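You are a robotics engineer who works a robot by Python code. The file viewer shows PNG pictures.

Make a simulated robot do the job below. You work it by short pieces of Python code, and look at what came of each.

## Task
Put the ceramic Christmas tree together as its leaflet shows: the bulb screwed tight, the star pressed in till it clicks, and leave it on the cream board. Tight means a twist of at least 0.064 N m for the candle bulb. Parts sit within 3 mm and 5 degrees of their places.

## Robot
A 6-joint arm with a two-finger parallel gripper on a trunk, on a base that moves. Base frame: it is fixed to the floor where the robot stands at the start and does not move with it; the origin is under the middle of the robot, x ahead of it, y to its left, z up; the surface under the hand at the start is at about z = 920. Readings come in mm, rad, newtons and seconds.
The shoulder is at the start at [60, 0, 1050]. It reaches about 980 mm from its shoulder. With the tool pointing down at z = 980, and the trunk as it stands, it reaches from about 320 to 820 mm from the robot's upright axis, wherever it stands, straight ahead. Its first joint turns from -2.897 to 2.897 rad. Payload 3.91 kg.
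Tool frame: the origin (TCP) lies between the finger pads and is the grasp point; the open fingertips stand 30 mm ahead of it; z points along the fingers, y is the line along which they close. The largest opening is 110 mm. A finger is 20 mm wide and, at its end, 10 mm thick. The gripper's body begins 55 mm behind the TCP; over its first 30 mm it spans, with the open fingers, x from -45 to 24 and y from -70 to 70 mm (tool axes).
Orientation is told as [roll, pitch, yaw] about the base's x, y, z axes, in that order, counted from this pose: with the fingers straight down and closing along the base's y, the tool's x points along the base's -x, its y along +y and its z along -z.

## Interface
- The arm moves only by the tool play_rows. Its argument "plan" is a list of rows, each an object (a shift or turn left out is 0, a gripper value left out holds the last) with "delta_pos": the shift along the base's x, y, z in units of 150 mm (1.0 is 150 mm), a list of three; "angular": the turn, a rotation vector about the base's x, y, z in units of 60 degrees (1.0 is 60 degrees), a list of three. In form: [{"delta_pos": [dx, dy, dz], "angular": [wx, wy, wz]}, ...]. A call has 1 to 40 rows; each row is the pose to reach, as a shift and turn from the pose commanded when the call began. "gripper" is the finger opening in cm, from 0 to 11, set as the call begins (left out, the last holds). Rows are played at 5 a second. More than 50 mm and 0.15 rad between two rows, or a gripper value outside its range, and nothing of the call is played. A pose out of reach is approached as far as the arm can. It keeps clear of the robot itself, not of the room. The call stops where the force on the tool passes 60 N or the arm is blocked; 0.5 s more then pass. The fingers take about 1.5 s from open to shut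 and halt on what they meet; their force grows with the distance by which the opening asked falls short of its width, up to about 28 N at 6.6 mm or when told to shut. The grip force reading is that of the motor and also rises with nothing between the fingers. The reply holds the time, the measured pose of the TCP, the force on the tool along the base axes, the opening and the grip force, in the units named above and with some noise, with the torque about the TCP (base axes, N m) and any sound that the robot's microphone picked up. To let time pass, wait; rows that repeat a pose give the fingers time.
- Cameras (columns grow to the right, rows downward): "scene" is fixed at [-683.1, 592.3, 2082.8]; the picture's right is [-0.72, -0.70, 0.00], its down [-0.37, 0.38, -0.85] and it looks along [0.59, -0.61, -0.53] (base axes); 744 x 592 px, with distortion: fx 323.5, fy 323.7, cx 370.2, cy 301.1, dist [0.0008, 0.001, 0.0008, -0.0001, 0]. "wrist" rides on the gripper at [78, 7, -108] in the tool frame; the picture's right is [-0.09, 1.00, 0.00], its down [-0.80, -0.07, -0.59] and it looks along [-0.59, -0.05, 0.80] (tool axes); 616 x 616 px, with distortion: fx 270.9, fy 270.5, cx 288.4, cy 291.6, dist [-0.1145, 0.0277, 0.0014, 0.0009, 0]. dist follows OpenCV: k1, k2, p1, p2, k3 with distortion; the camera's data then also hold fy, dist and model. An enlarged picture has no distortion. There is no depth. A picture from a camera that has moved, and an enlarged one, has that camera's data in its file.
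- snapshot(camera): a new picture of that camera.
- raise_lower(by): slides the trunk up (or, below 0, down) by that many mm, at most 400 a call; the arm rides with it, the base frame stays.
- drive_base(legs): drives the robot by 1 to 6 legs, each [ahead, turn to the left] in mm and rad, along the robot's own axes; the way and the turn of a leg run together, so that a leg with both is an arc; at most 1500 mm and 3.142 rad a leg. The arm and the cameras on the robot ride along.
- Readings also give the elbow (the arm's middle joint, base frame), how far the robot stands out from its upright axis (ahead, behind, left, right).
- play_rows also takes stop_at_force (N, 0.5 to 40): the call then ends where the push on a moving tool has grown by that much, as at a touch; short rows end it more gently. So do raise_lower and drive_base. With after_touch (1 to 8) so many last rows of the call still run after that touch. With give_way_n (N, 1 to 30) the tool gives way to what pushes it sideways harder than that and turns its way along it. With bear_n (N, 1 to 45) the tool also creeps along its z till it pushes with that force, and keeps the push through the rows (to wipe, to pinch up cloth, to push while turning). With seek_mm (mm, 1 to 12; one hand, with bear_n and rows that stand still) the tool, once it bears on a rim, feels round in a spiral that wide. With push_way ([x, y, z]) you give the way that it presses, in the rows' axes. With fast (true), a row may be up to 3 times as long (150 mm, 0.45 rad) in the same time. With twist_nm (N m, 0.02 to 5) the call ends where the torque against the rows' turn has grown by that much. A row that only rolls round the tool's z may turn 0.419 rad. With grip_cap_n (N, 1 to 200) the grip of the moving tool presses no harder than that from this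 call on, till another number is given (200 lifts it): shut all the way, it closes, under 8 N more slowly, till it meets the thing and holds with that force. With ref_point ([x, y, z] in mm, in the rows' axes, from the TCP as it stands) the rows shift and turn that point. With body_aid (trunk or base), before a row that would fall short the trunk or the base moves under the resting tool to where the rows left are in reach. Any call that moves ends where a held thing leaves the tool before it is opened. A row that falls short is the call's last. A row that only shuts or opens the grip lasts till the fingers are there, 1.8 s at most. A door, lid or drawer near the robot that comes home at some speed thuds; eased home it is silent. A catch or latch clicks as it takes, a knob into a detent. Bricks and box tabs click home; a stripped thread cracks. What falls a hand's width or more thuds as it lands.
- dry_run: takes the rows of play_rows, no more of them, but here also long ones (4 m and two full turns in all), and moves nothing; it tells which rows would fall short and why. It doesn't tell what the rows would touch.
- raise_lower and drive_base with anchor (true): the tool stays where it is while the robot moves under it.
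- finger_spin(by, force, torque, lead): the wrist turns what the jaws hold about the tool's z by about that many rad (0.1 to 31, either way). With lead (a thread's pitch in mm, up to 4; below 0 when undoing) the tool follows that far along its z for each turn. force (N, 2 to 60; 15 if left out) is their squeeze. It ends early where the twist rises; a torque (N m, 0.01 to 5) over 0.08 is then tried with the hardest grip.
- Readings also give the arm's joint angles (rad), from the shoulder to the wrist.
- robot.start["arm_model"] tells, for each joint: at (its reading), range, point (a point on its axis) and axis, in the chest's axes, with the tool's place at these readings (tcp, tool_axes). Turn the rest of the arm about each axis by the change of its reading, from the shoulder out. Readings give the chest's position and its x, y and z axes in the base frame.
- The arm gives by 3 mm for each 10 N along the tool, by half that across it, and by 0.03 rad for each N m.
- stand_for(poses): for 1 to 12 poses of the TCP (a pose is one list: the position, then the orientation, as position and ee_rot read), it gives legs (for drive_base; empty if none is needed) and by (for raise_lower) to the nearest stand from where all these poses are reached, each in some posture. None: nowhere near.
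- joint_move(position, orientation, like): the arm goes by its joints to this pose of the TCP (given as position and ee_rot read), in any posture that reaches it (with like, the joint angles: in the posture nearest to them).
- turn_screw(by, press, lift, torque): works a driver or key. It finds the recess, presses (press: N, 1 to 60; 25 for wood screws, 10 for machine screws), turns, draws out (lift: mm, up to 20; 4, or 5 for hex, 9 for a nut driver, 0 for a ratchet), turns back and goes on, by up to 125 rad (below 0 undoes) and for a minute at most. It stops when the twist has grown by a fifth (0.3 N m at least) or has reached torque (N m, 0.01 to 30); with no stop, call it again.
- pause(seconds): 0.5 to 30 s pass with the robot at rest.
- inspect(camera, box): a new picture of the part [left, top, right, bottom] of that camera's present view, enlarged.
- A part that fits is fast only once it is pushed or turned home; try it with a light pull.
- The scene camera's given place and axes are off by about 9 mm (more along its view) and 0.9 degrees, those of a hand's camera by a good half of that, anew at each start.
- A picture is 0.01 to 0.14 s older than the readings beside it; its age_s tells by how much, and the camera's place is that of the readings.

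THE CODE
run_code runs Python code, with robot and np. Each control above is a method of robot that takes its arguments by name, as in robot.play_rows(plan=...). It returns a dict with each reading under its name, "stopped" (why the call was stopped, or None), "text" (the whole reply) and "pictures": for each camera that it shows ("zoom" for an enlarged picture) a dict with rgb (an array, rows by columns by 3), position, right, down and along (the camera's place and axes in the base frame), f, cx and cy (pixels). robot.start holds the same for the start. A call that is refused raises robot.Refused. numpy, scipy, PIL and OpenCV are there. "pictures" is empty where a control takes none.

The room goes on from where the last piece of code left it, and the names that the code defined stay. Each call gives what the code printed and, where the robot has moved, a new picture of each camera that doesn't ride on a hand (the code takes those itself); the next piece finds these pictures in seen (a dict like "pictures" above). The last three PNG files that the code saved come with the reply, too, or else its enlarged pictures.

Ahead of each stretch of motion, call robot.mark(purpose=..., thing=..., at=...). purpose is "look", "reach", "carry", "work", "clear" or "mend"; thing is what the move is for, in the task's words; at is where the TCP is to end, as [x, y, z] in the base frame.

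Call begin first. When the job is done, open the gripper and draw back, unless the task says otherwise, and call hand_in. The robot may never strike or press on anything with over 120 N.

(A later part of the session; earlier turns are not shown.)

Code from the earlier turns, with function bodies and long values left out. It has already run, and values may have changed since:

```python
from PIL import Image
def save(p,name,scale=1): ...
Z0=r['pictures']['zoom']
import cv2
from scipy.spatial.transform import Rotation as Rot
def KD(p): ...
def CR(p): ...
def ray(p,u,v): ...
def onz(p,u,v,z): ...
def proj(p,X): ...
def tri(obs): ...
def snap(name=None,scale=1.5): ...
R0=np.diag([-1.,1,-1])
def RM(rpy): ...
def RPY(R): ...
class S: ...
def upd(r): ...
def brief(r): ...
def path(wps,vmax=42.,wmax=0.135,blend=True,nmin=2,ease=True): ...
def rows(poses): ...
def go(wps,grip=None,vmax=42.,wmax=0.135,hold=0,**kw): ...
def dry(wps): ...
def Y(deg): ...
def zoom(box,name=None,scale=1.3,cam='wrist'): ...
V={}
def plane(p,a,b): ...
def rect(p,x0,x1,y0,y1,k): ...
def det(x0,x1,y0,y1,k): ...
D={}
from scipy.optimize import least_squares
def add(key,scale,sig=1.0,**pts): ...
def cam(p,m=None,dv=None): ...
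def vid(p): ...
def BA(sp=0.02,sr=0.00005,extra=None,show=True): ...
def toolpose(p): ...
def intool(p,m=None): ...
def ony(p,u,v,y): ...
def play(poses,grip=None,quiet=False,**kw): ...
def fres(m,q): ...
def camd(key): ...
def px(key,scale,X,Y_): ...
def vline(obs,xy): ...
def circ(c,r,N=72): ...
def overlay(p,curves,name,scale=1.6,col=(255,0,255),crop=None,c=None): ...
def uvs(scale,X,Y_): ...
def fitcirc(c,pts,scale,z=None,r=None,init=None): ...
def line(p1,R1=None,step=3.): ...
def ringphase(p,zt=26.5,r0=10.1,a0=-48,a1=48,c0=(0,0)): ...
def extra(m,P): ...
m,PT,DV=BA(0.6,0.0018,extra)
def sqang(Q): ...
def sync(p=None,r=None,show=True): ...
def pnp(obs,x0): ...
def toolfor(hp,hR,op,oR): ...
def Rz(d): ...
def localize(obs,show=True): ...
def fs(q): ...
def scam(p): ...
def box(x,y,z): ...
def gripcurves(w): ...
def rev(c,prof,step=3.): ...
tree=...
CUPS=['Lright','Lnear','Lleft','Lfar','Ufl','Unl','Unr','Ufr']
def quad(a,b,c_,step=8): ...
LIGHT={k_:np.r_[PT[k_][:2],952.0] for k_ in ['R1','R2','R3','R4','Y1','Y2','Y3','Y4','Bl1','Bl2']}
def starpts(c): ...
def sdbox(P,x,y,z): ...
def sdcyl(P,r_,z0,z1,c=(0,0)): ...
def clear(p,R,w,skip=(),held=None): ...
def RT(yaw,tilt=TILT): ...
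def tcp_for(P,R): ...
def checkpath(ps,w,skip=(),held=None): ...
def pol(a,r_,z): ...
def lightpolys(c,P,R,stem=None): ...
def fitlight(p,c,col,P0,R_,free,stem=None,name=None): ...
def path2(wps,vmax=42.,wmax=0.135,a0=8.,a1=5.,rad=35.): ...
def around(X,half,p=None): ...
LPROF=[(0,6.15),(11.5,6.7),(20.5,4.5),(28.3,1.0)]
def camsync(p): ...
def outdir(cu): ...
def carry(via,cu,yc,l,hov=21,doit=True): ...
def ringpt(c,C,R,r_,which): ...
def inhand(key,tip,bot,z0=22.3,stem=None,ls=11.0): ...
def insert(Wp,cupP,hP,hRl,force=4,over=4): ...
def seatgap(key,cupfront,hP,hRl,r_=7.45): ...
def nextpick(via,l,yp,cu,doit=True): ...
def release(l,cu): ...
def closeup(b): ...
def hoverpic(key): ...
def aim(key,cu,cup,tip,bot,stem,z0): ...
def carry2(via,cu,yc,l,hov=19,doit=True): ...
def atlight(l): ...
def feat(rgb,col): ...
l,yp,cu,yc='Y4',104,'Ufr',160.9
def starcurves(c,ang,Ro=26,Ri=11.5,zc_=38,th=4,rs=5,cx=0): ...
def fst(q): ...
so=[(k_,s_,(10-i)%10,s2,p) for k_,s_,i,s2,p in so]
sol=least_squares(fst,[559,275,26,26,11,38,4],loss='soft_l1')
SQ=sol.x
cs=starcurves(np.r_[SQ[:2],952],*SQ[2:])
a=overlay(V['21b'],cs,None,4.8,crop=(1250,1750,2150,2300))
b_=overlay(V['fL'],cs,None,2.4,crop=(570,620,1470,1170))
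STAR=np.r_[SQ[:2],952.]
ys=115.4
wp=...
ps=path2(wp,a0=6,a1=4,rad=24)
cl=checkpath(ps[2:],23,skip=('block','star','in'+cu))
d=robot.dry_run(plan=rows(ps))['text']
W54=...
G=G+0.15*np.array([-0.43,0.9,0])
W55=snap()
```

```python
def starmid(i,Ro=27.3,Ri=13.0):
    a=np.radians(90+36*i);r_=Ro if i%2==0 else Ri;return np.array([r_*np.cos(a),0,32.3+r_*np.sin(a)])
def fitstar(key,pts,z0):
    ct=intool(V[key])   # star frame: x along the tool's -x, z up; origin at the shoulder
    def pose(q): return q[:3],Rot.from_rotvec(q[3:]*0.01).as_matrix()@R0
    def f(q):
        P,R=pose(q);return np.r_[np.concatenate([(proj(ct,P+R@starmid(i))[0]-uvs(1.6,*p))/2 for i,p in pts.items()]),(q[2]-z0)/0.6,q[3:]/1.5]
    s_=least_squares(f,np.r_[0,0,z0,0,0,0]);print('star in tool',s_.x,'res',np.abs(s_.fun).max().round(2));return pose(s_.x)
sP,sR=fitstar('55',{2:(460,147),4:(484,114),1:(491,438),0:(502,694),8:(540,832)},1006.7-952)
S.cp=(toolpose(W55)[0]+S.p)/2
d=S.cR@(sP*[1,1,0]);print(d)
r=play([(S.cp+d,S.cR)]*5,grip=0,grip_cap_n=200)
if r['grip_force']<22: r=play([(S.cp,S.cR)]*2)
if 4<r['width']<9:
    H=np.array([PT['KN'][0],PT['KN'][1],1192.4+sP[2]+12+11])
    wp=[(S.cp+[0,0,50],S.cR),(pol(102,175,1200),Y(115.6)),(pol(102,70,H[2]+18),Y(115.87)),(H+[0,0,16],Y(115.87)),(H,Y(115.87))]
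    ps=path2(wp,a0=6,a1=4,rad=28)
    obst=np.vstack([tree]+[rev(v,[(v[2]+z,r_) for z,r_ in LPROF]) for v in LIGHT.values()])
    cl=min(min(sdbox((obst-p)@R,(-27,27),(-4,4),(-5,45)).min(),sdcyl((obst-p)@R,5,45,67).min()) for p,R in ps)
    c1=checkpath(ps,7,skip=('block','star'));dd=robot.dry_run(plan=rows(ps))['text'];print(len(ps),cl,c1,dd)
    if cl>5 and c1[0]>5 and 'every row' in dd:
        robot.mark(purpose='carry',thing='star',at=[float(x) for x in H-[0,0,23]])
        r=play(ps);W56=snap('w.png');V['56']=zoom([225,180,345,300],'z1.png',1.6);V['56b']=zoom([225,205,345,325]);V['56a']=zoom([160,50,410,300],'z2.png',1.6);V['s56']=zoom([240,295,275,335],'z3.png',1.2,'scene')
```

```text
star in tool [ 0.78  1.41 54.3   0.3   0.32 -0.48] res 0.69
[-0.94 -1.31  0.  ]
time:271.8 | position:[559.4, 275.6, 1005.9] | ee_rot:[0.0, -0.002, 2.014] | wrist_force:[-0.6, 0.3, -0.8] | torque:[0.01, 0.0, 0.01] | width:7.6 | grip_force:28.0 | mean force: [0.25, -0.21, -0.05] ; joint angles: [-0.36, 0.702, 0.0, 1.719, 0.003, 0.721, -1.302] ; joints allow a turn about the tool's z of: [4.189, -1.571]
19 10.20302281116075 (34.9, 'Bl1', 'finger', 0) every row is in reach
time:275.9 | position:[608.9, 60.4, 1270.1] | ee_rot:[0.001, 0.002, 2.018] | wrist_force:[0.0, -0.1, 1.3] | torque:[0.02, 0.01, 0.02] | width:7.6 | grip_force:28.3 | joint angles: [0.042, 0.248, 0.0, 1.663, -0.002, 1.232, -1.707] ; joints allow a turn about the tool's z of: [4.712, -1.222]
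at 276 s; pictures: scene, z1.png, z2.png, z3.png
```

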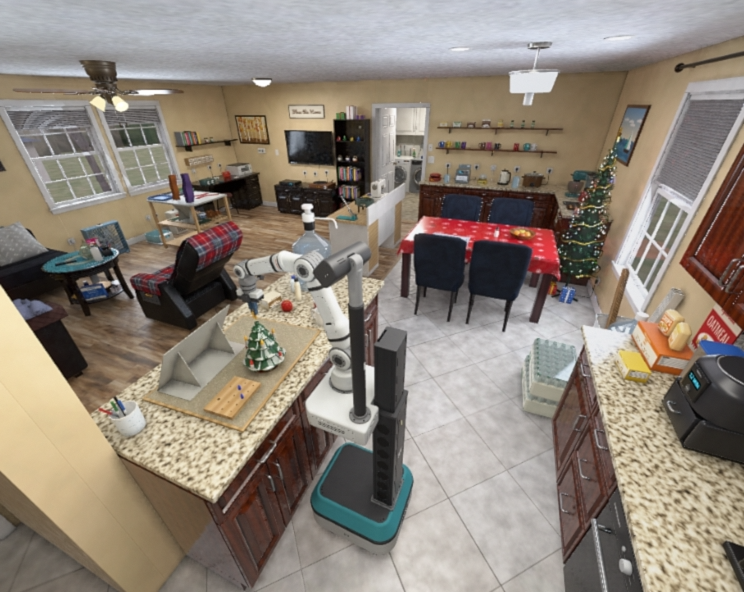

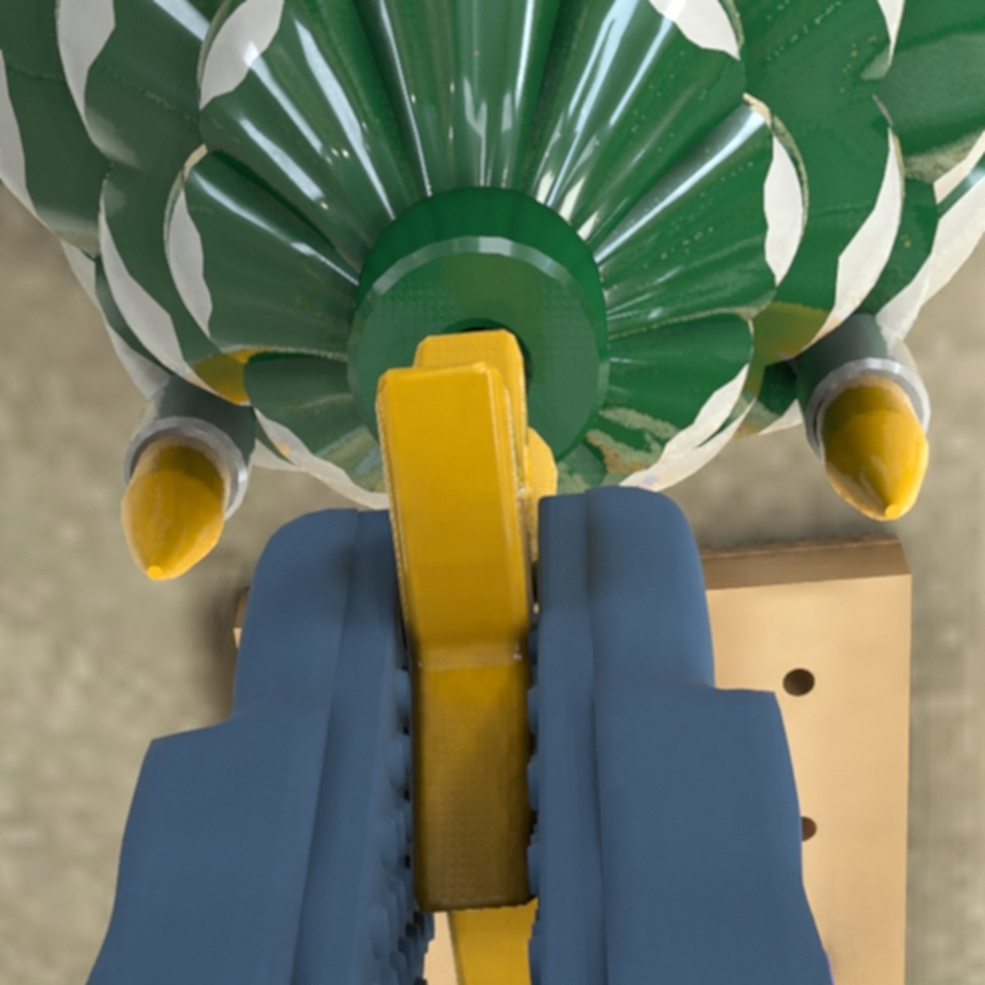

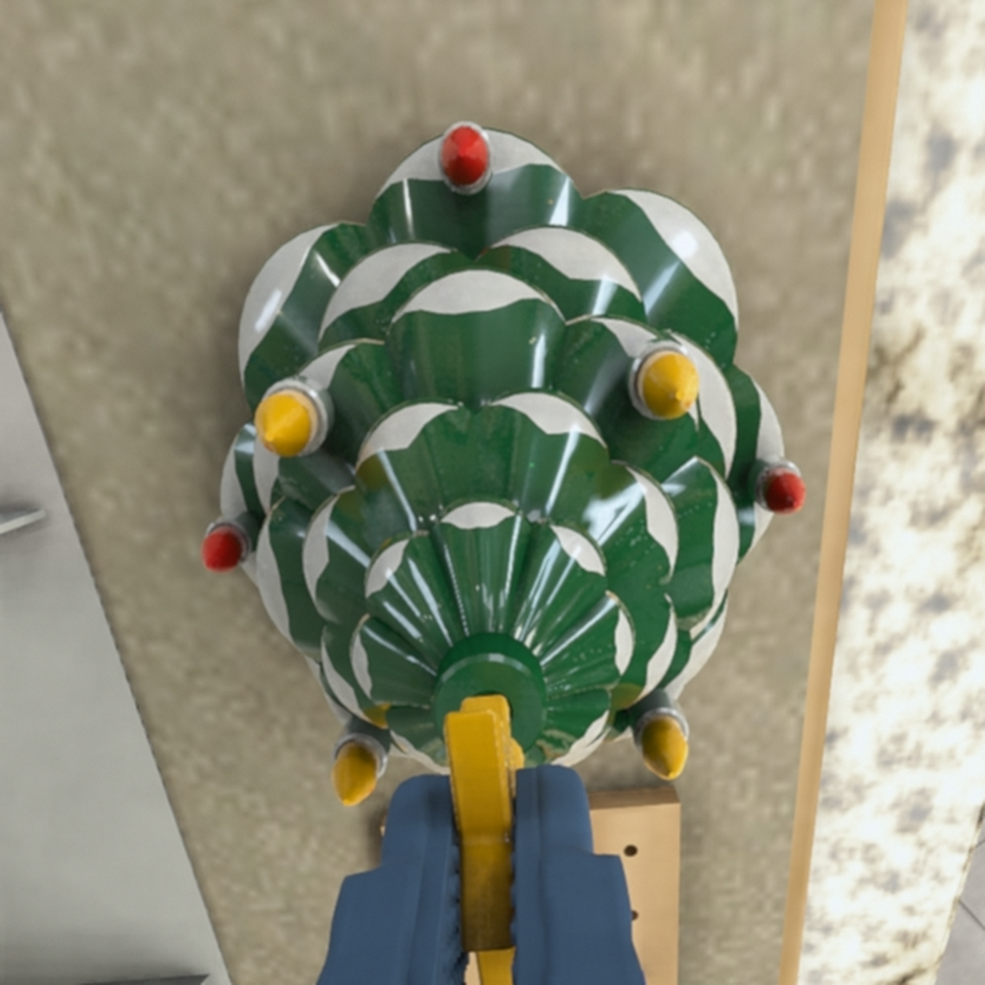

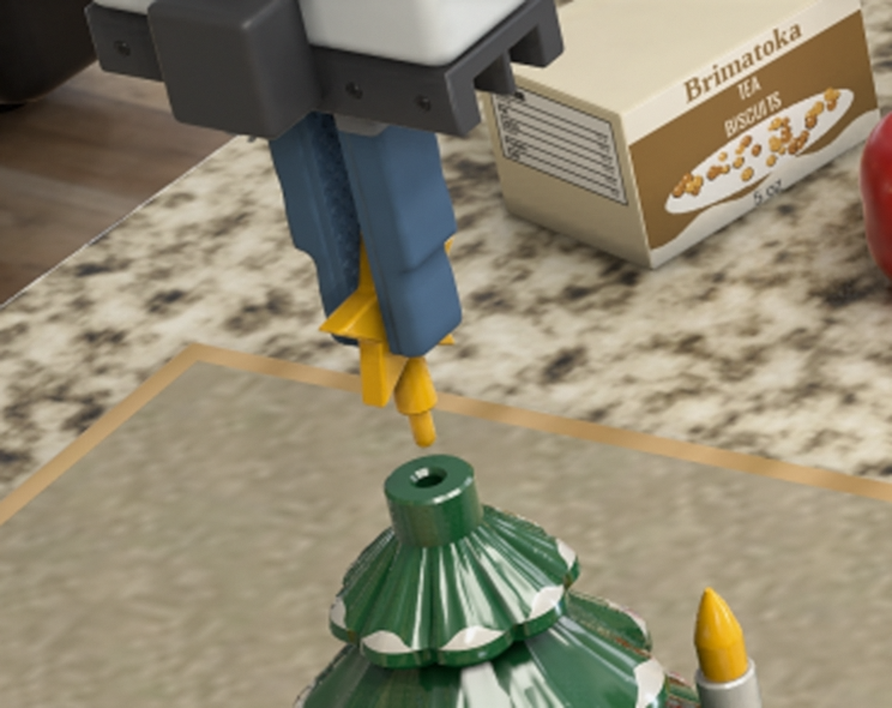

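```python
sP,sR=fitstar('56',{2:(437,367),4:(468,332),1:(471,657),0:(474,908)},54.0)
tp,tR=toolpose(W56);dz=(S.p[2]-tp[2])/2
c=cam(V['56'])
kc,e=fitcirc(c,[(348,355),(362,300),(410,254),(480,237),(545,255),(590,297),(609,360),(596,420)],1.6,z=1191.4-dz,init=[609,60,12]);print(kc,e)
end=tp+tR@(sP+sR@[0,0,-12]);print('peg end',end,'hole',kc[:2],'shift',kc[:2]-end[:2])
sc=scam(V['s56']);pe=ray(sc,*uvs(1.2,425,438));ho=onz(sc,*uvs(1.2,430,477),1192.4);print(ho)
o,d=pe;X=o+d*((ho[:2]-o[:2])@d[:2])/(d[:2]@d[:2]);print('peg end seen by scene, at the hole range',X,X-ho)
cs=[(c_-STAR)@Rz(25.38+90)@(tR@sR).T+tp+tR@sP for c_ in starcurves(STAR,*SQ[2:])]+[circ([kc[0],kc[1],1191.4-dz],kc[2]),circ([kc[0],kc[1],1192.4-dz],4.9),circ(end,3)]
overlay(V['56'],cs,'z1.png');
```

```text
star in tool [ 0.49  0.2  53.98 -0.38  0.53 -0.05] res 0.64
[608.95  59.98  11.85] 0.10635513399296492
peg end [ 607.57   59.02 1202.28] hole [608.95  59.98] shift [1.37 0.97]
[ 609.6    60.25 1192.4 ]
peg end seen by scene, at the hole range [ 609.2    59.28 1205.1 ] [-0.4  -0.97 12.7 ]
at 276 s; pictures: z1.png
```

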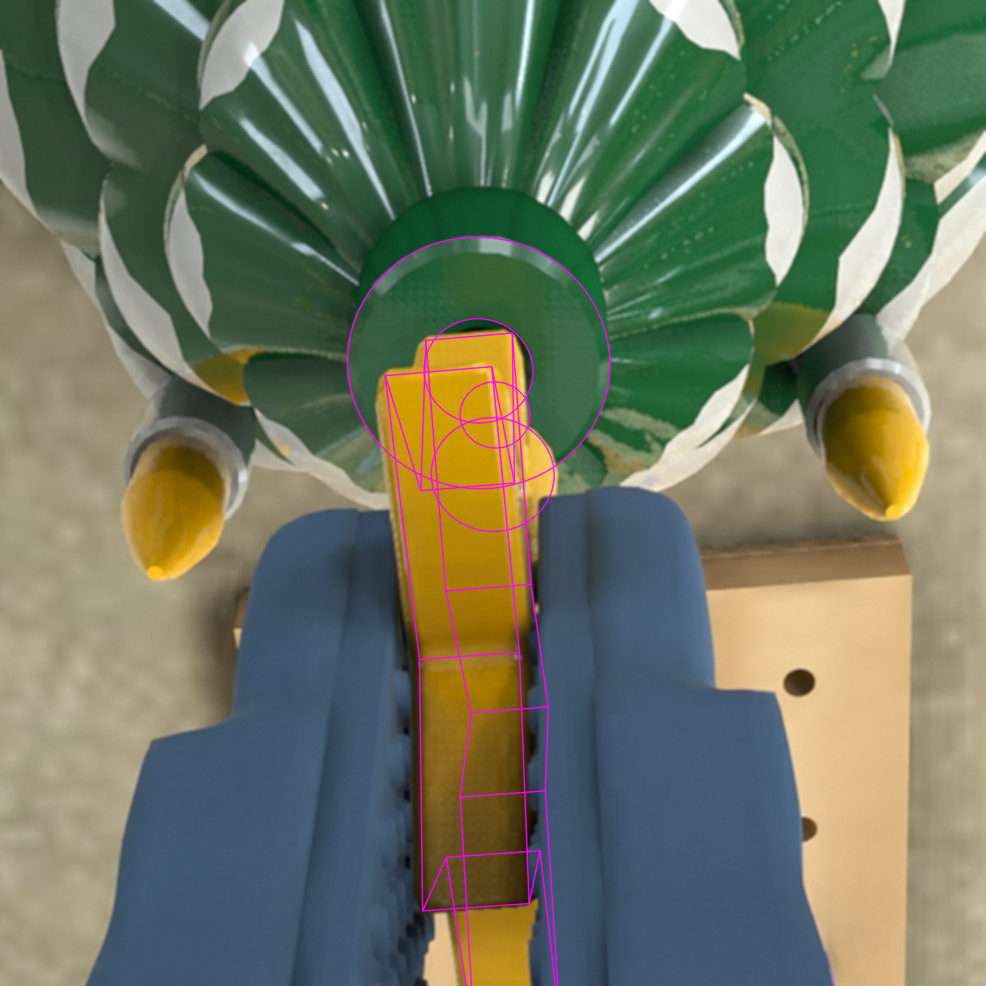

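```python
camsync(W56);p0=S.cp.copy();R_=S.cR;d=np.array([1.3,0.95,0])
zs=[2,5,8]+list(np.arange(10,27,1.5))
z0=S.p[2];r=play([(p0+d*min(1,(k+1)/2)-[0,0,z],R_) for k,z in enumerate(zs)],stop_at_force=4)
W57=snap();print(toolpose(W57)[0],'down',p0[2]-toolpose(W57)[0][2],z0-S.p[2]);print(r['text'])
V['57']=zoom([225,180,345,300],'z1.png',1.3);V['s57']=zoom([240,295,275,335],'z3.png',1.2,'scene')
```

```text
time:279.5 | position:[609.9, 60.7, 1246.0] | ee_rot:[0.001, 0.0, 2.018] | wrist_force:[-0.1, 0.4, 0.5] | torque:[0.06, 0.04, 0.02] | width:7.6 | grip_force:28.1 | joint angles: [0.042, 0.269, 0.0, 1.7, 0.0, 1.175, -1.707] ; joints allow a turn about the tool's z of: [4.712, -1.222] ; heard: snap ; stopped in row 15: the force on the tool changed by as much as was asked; the commanded pose now lies on the row's line, as far along as the tool got
[ 609.57   60.7  1245.13] down 23.12787501179082 24.09999999999991
time: 279.5
position: [609.9, 60.7, 1246.0]
ee_rot: [0.001, 0.0, 2.018]
wrist_force: [-0.1, 0.4, 0.5]
torque: [0.06, 0.04, 0.02]
width: 7.6
grip_force: 28.1
joint angles: [0.042, 0.269, 0.0, 1.7, 0.0, 1.175, -1.707]
elbow: [273.5, -46.6, 1562.5]
joints allow a turn about the tool's z of: [4.712, -1.222]
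trunk travel left (down, up): [-609.0, 1.0]
robot x, y, heading: [77.8, -113.0, 0.355]
stands out: [616.0, 260.0, 263.0, 263.0]
chest position: [79.4, -114.3, 1184.5]
chest axes: [[0.9379, 0.3468, 0.0], [-0.3468, 0.9379, 0.0], [0.0, 0.0, 1.0]]
heard: snap
stops so far: 1
stopped in row 15: the force on the tool changed by as much as was asked; the commanded pose now lies on the row's line, as far along as the tool got
at 280 s; pictures: scene, z1.png, z3.png
```

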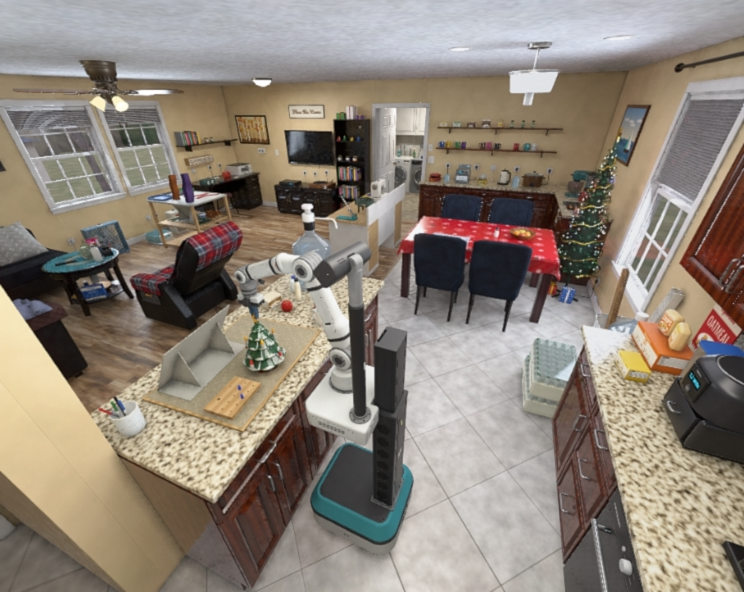

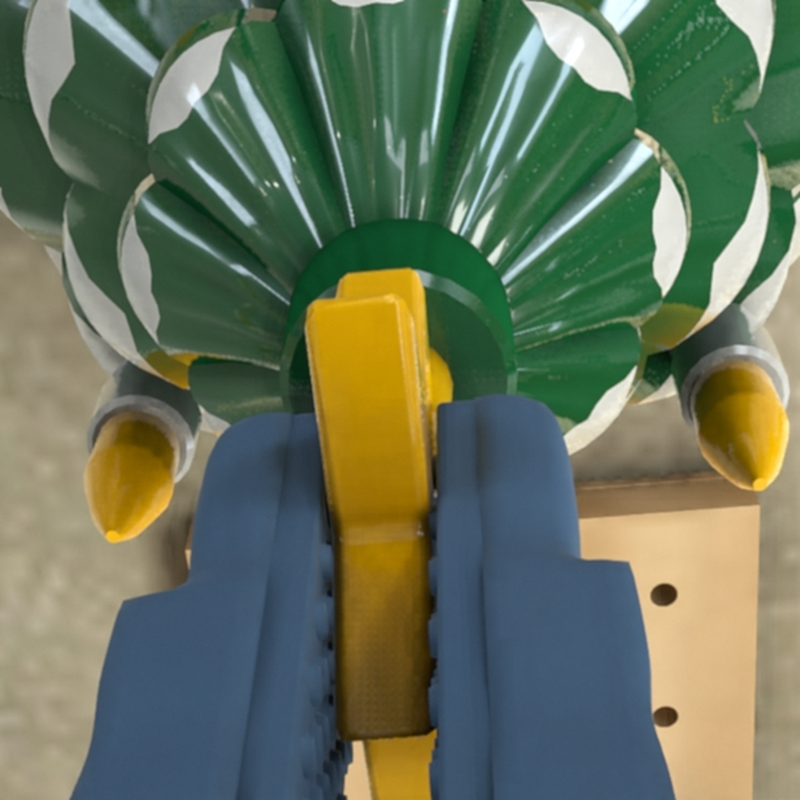

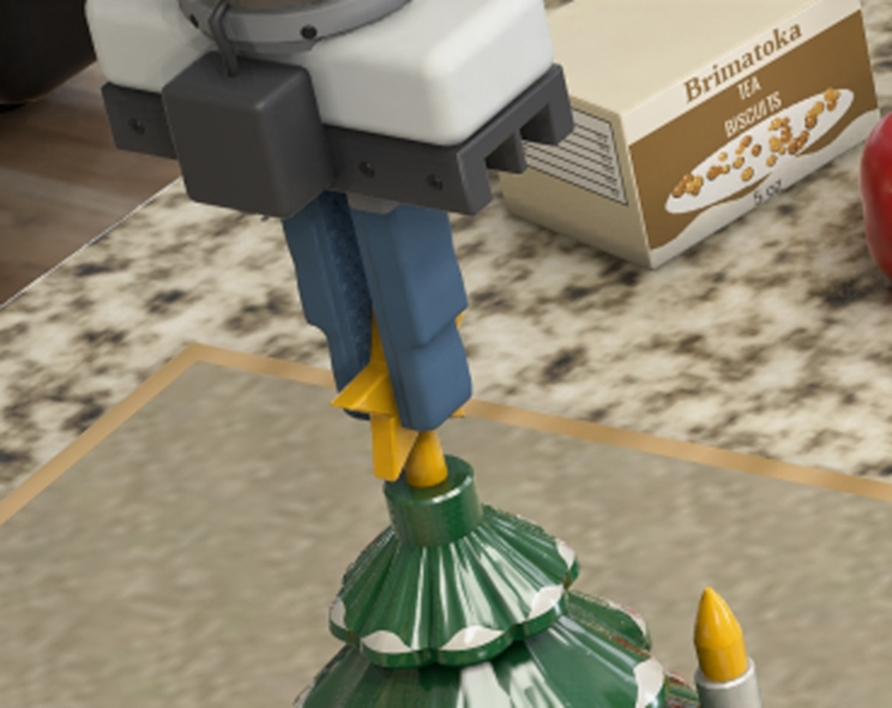

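```python
robot.mark(purpose='work',thing='star',at=[609.8,60.7,1246])
p0=S.cp.copy();R_=S.cR
r=play([(p0+[0,0,z],R_) for z in (0.6,1.2,1.5,1.5,1.5,1.5)]);print(r.get('mean force'))
V['s58']=zoom([240,295,275,335],None,1.2,'scene')
a=np.asarray(V['s57']['rgb']).astype(float);b_=np.asarray(V['s58']['rgb']).astype(float)
Image.fromarray(np.hstack([b_,np.clip(128+2*(a-b_),0,255)]).astype('uint8')).save('z2.png')
```

```text
time:280.8 | position:[611.3, 61.3, 1246.6] | ee_rot:[0.003, 0.002, 2.018] | wrist_force:[-0.2, -0.2, -2.9] | torque:[-0.06, 0.05, 0.05] | width:7.6 | grip_force:27.1 | mean force: [-0.16, 0.21, -3.62] ; joint angles: [0.04, 0.269, 0.0, 1.698, -0.002, 1.176, -1.705] ; joints allow a turn about the tool's z of: [4.712, -1.222]
[-0.16, 0.21, -3.62]
at 281 s; pictures: scene, z2.png
```

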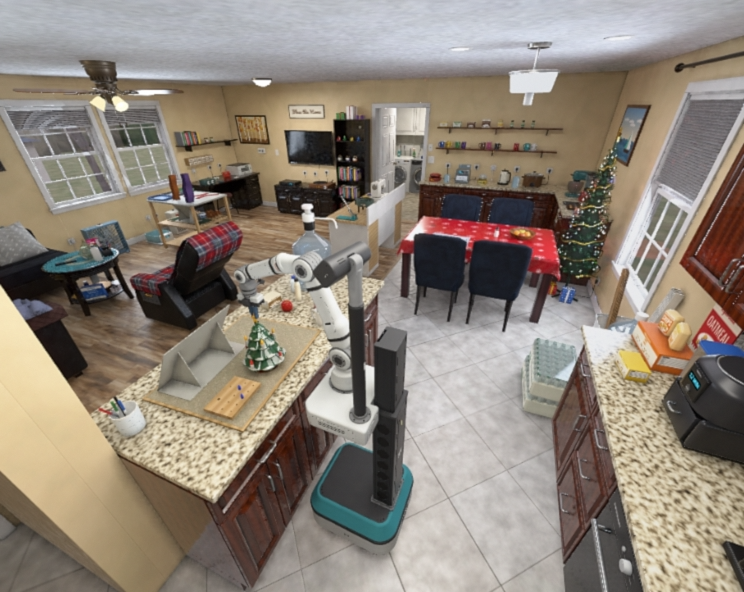

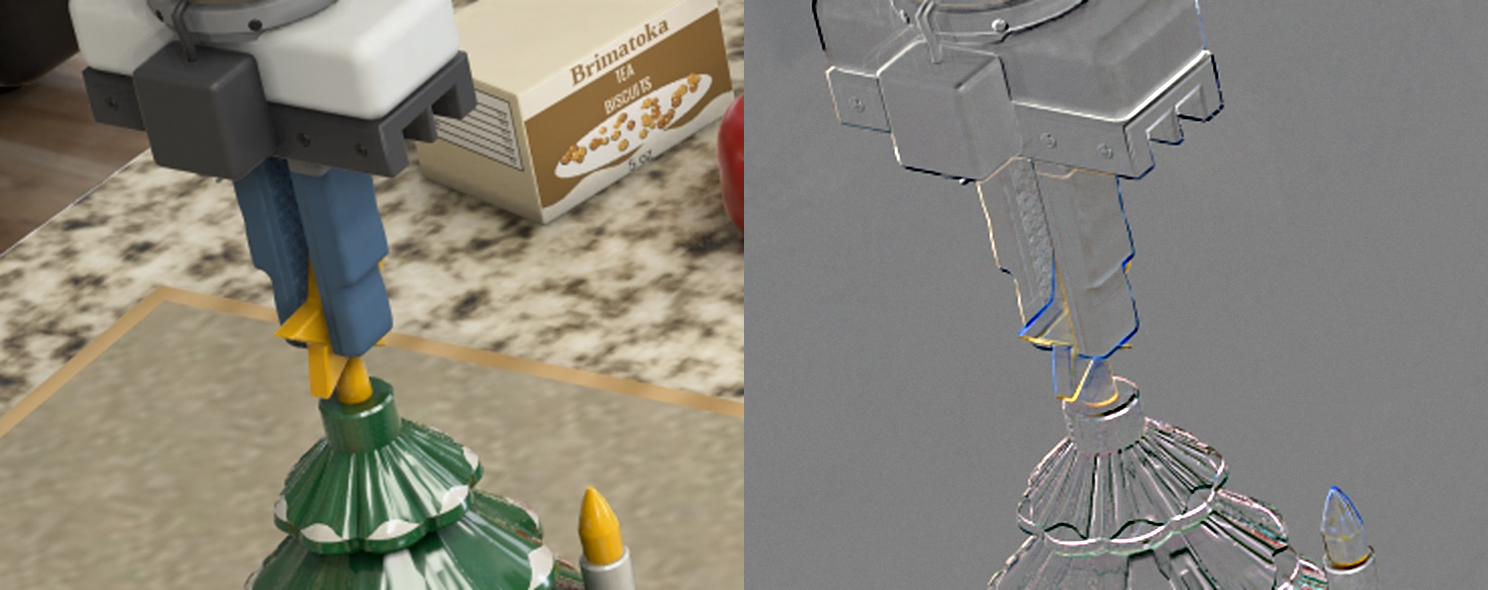

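```python
r=play([(p0+[-0.3,-0.2,z],R_) for z in (0.6,-0.2,-0.7,-0.7)]);print(r.get('mean force'))
robot.mark(purpose='clear',thing='ceramic Christmas tree',at=[600,-40,1345])
r=play([(S.cp,S.cR)],grip=40)
W59=snap();V['59']=zoom([160,50,410,300]);V['59z']=zoom([225,180,345,300])
ps=path2([(S.cp+[0,0,70],S.cR),(np.array([590,-45,1345]),Y(100))],a0=6,a1=5,rad=25);print(checkpath(ps[2:],40,skip=('star',)))
r=play(ps,grip=70)
W60=snap('w.png');V['60']=zoom(around([609.7,60.2,1100],125),'z1.png',1.6)
V['s60']=zoom([222,300,302,380],'z2.png',1.6,'scene')
```

```text
time:281.7 | position:[610.2, 60.7, 1245.4] | ee_rot:[0.001, 0.0, 2.018] | wrist_force:[0.3, -0.2, 0.1] | torque:[0.03, -0.01, 0.04] | width:7.6 | grip_force:28.1 | joint angles: [0.042, 0.267, 0.0, 1.702, 0.0, 1.173, -1.707] ; joints allow a turn about the tool's z of: [4.712, -1.222]
None
time:282.9 | position:[610.4, 60.8, 1245.1] | ee_rot:[0.001, 0.0, 2.018] | wrist_force:[0.3, -0.7, 0.1] | torque:[-0.02, 0.0, 0.01] | width:39.5 | grip_force:0.0 | mean force: [0.0, -0.45, 0.24] ; joint angles: [0.042, 0.269, 0.0, 1.702, 0.0, 1.173, -1.707] ; joints allow a turn about the tool's z of: [4.712, -1.222]
(38.6, 'tree', 'finger', 0)
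time:285.5 | position:[591.0, -43.0, 1345.4] | ee_rot:[0.002, 0.005, 1.75] | wrist_force:[0.0, 0.4, -0.2] | torque:[0.02, -0.01, 0.02] | width:69.7 | grip_force:0.1 | joint angles: [0.244, 0.122, 0.0, 1.621, -0.007, 1.4, -1.641] ; joints allow a turn about the tool's z of: [4.538, -1.222]
at 286 s; pictures: scene, w.png, z1.png, z2.png
```

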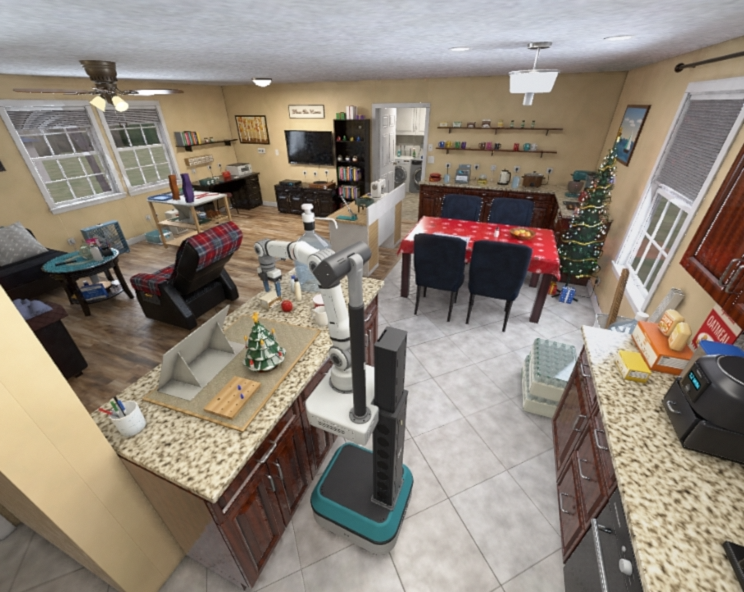

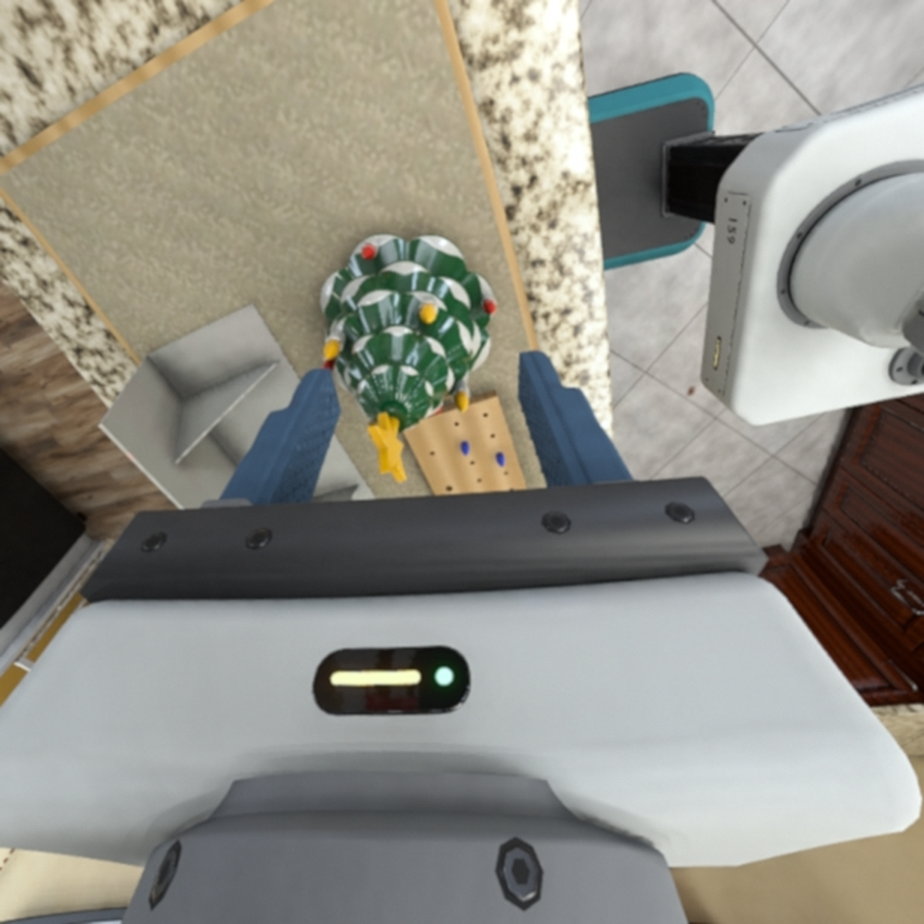

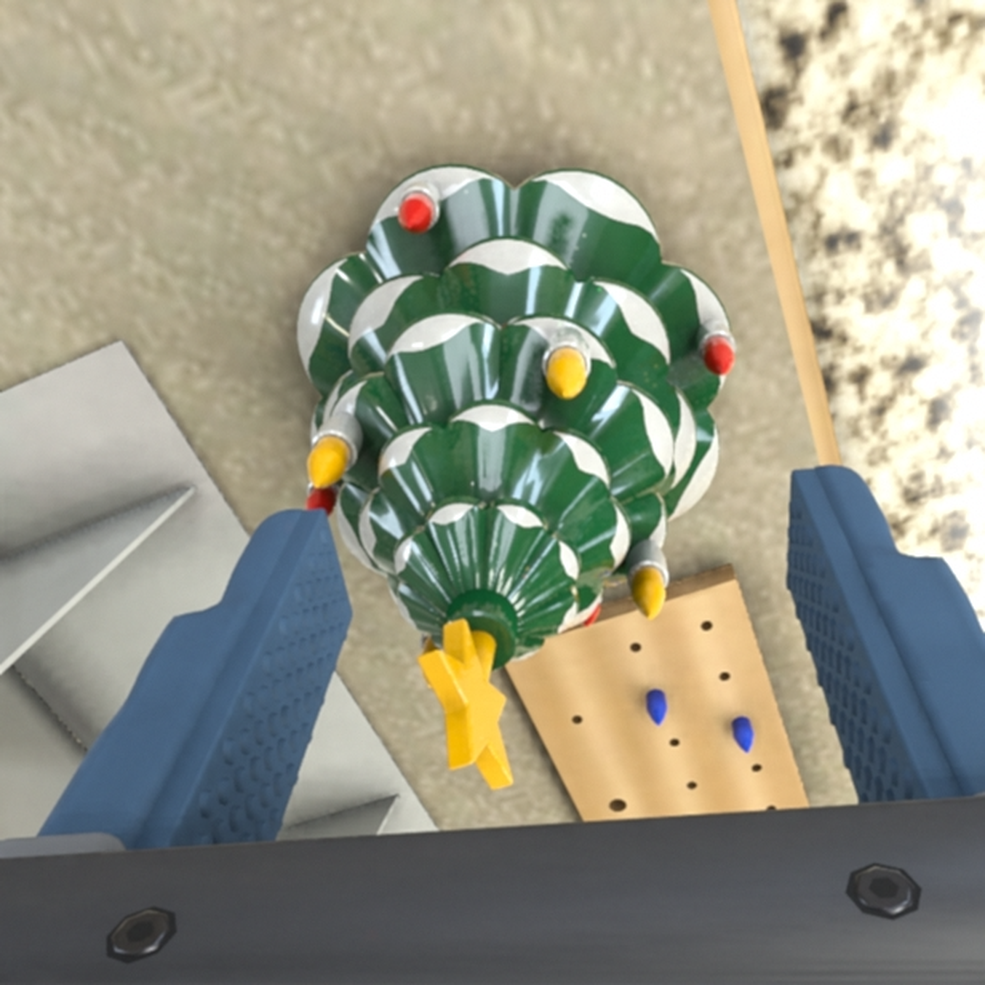

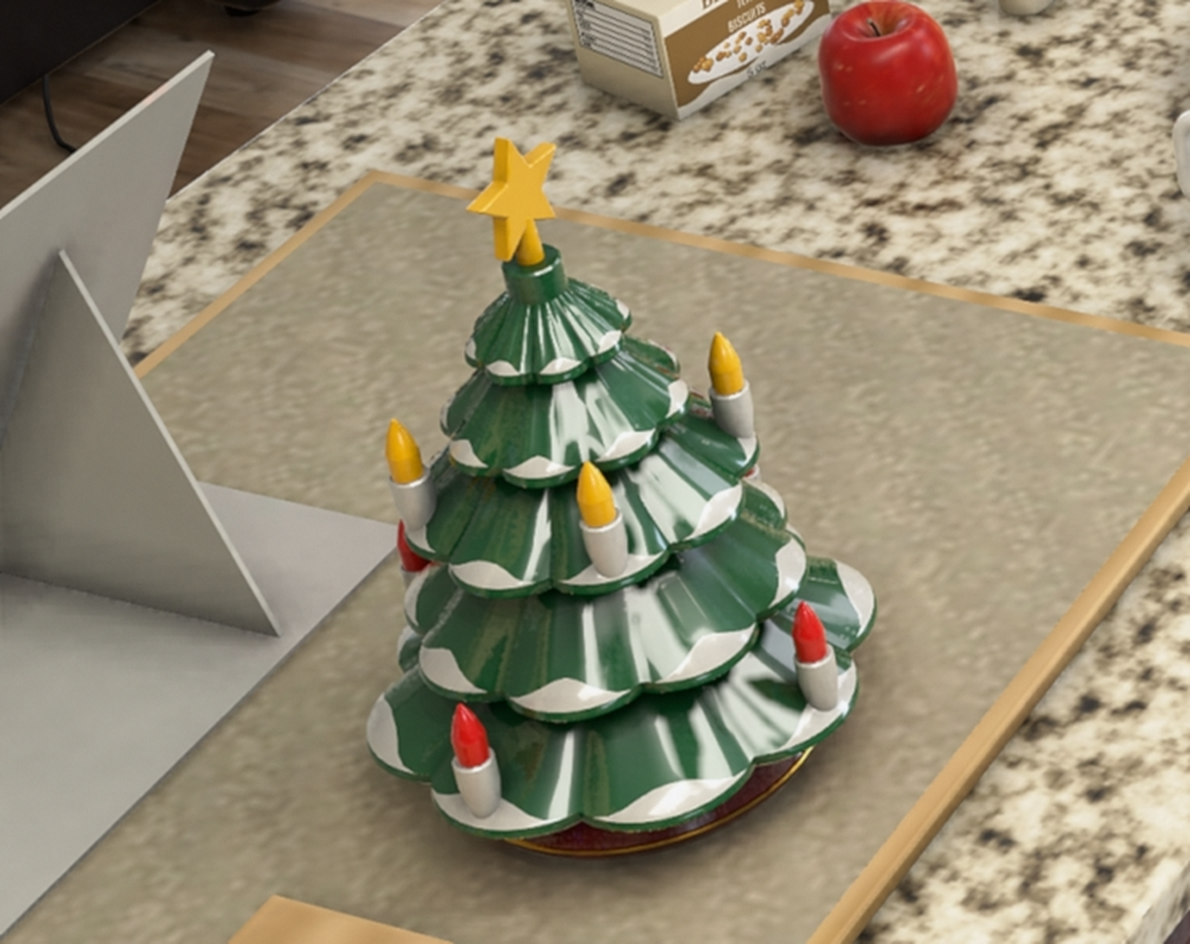

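```python
V['s61']=zoom([215,290,305,380],None,1.2,'scene')
a=np.asarray(V['s54']['rgb']).astype(float);b_=np.asarray(V['s61']['rgb']).astype(float)
Image.fromarray(np.hstack([b_,np.clip(128+2*(a-b_),0,255)]).astype('uint8')).save('z1.png')
Zend=zoom([140,270,340,440],None,1,'scene');a=np.asarray(Z0['rgb']).astype(float);b_=np.asarray(Zend['rgb']).astype(float)
Image.fromarray(np.hstack([b_,np.clip(128+2*(a-b_),0,255)]).astype('uint8')).save('z2.png')
cs=starcurves(np.array([609.7,60.25,1192.4]),25.87,*SQ[3:])
for k_ in CUPS: cs+=[circ(PT[k_]+[0,0,z],r_) for z,r_ in (LPROF[0],LPROF[-1])]
a=overlay(V['60'],cs,None,1.5);b_=overlay(V['s60'],cs,None,924/V['s60']['rgb'].shape[0],c=scam(V['s60']))
Image.fromarray(np.hstack([a[:920],b_[:920]])).save('z3.png')
```

```text
at 286 s; pictures: z1.png, z2.png
```

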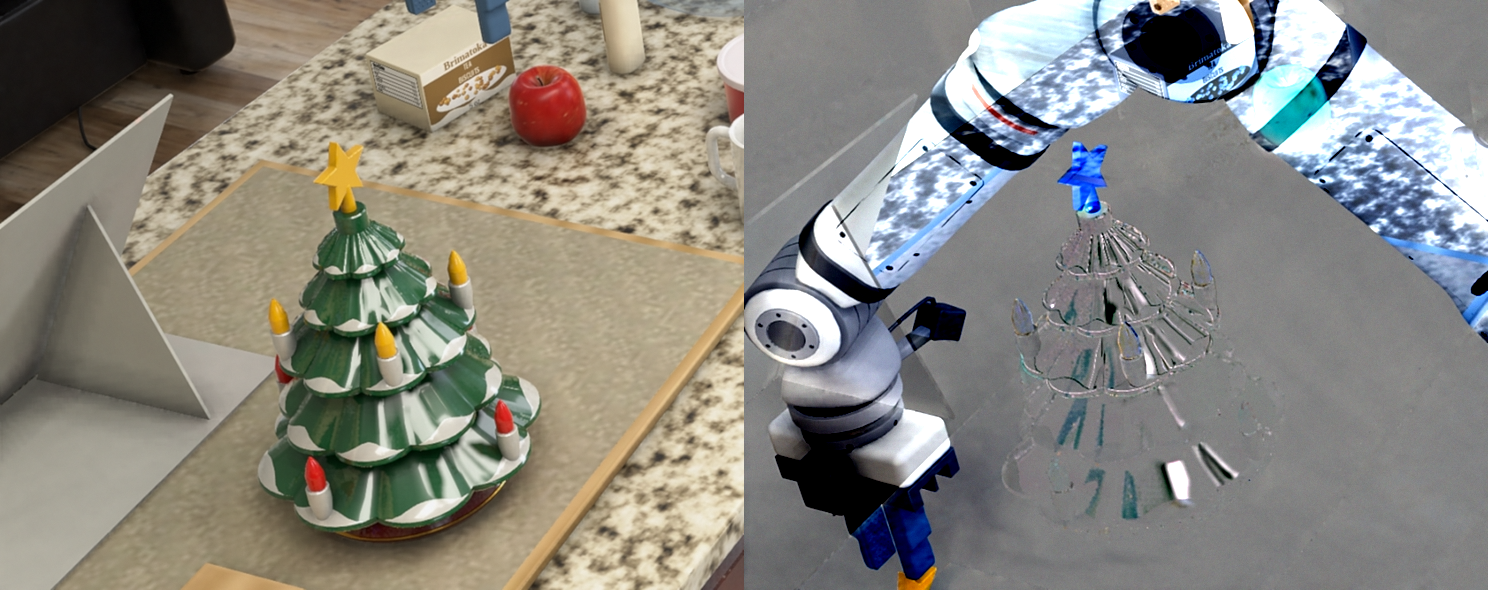

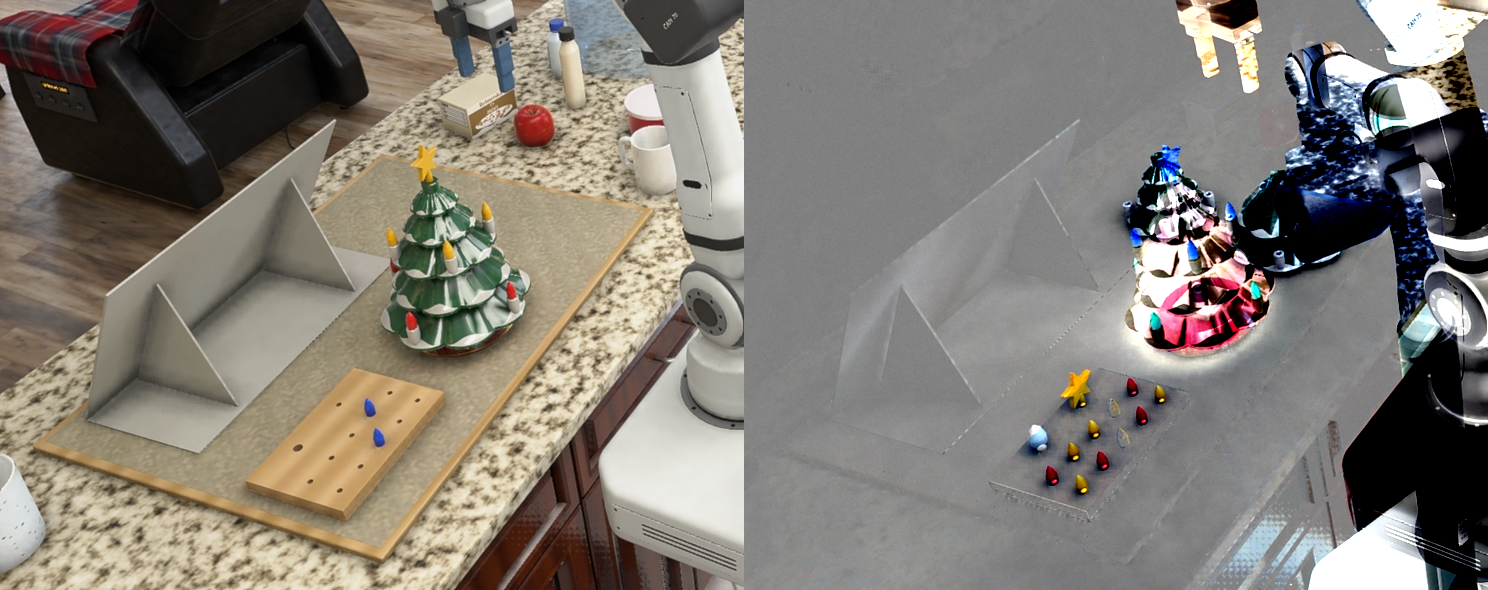

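```python
from PIL import Image
r = robot.snapshot(camera="scene")
p = r["pictures"]["scene"]
P = np.array([609.5,60.2,1020.]) - np.array(p["position"])
u = p["cx"] + p["f"]*np.dot(P,p["right"])/np.dot(P,p["along"])
v = p["cy"] + p["f"]*np.dot(P,p["down"])/np.dot(P,p["along"])
print(u,v)
z = robot.inspect(camera="scene", box=[int(u-55),int(v-55),int(u+55),int(v+55)])
Image.fromarray(z["pictures"]["zoom"]["rgb"]).save("final_scene_zoom.png")
w = robot.snapshot(camera="wrist")
Image.fromarray(w["pictures"]["wrist"]["rgb"]).save("final_wrist.png")
print(w["text"][:800])
```

```text
260.92907205681735 342.92798403480685
taken
at 286 s; pictures: final_scene_zoom.png, final_wrist.png
```

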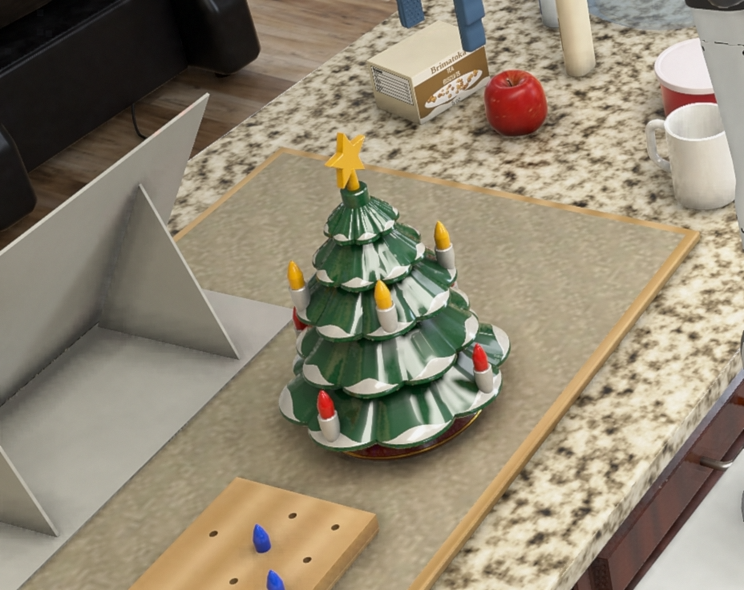

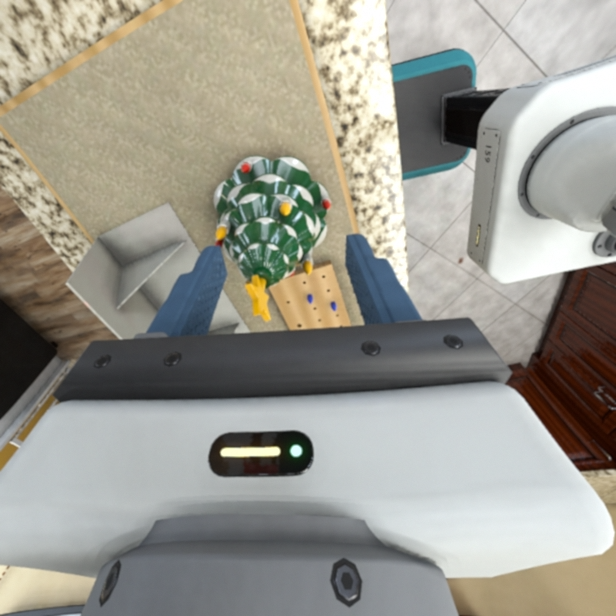

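Request:
hand_in()

```text
Handed in.
```

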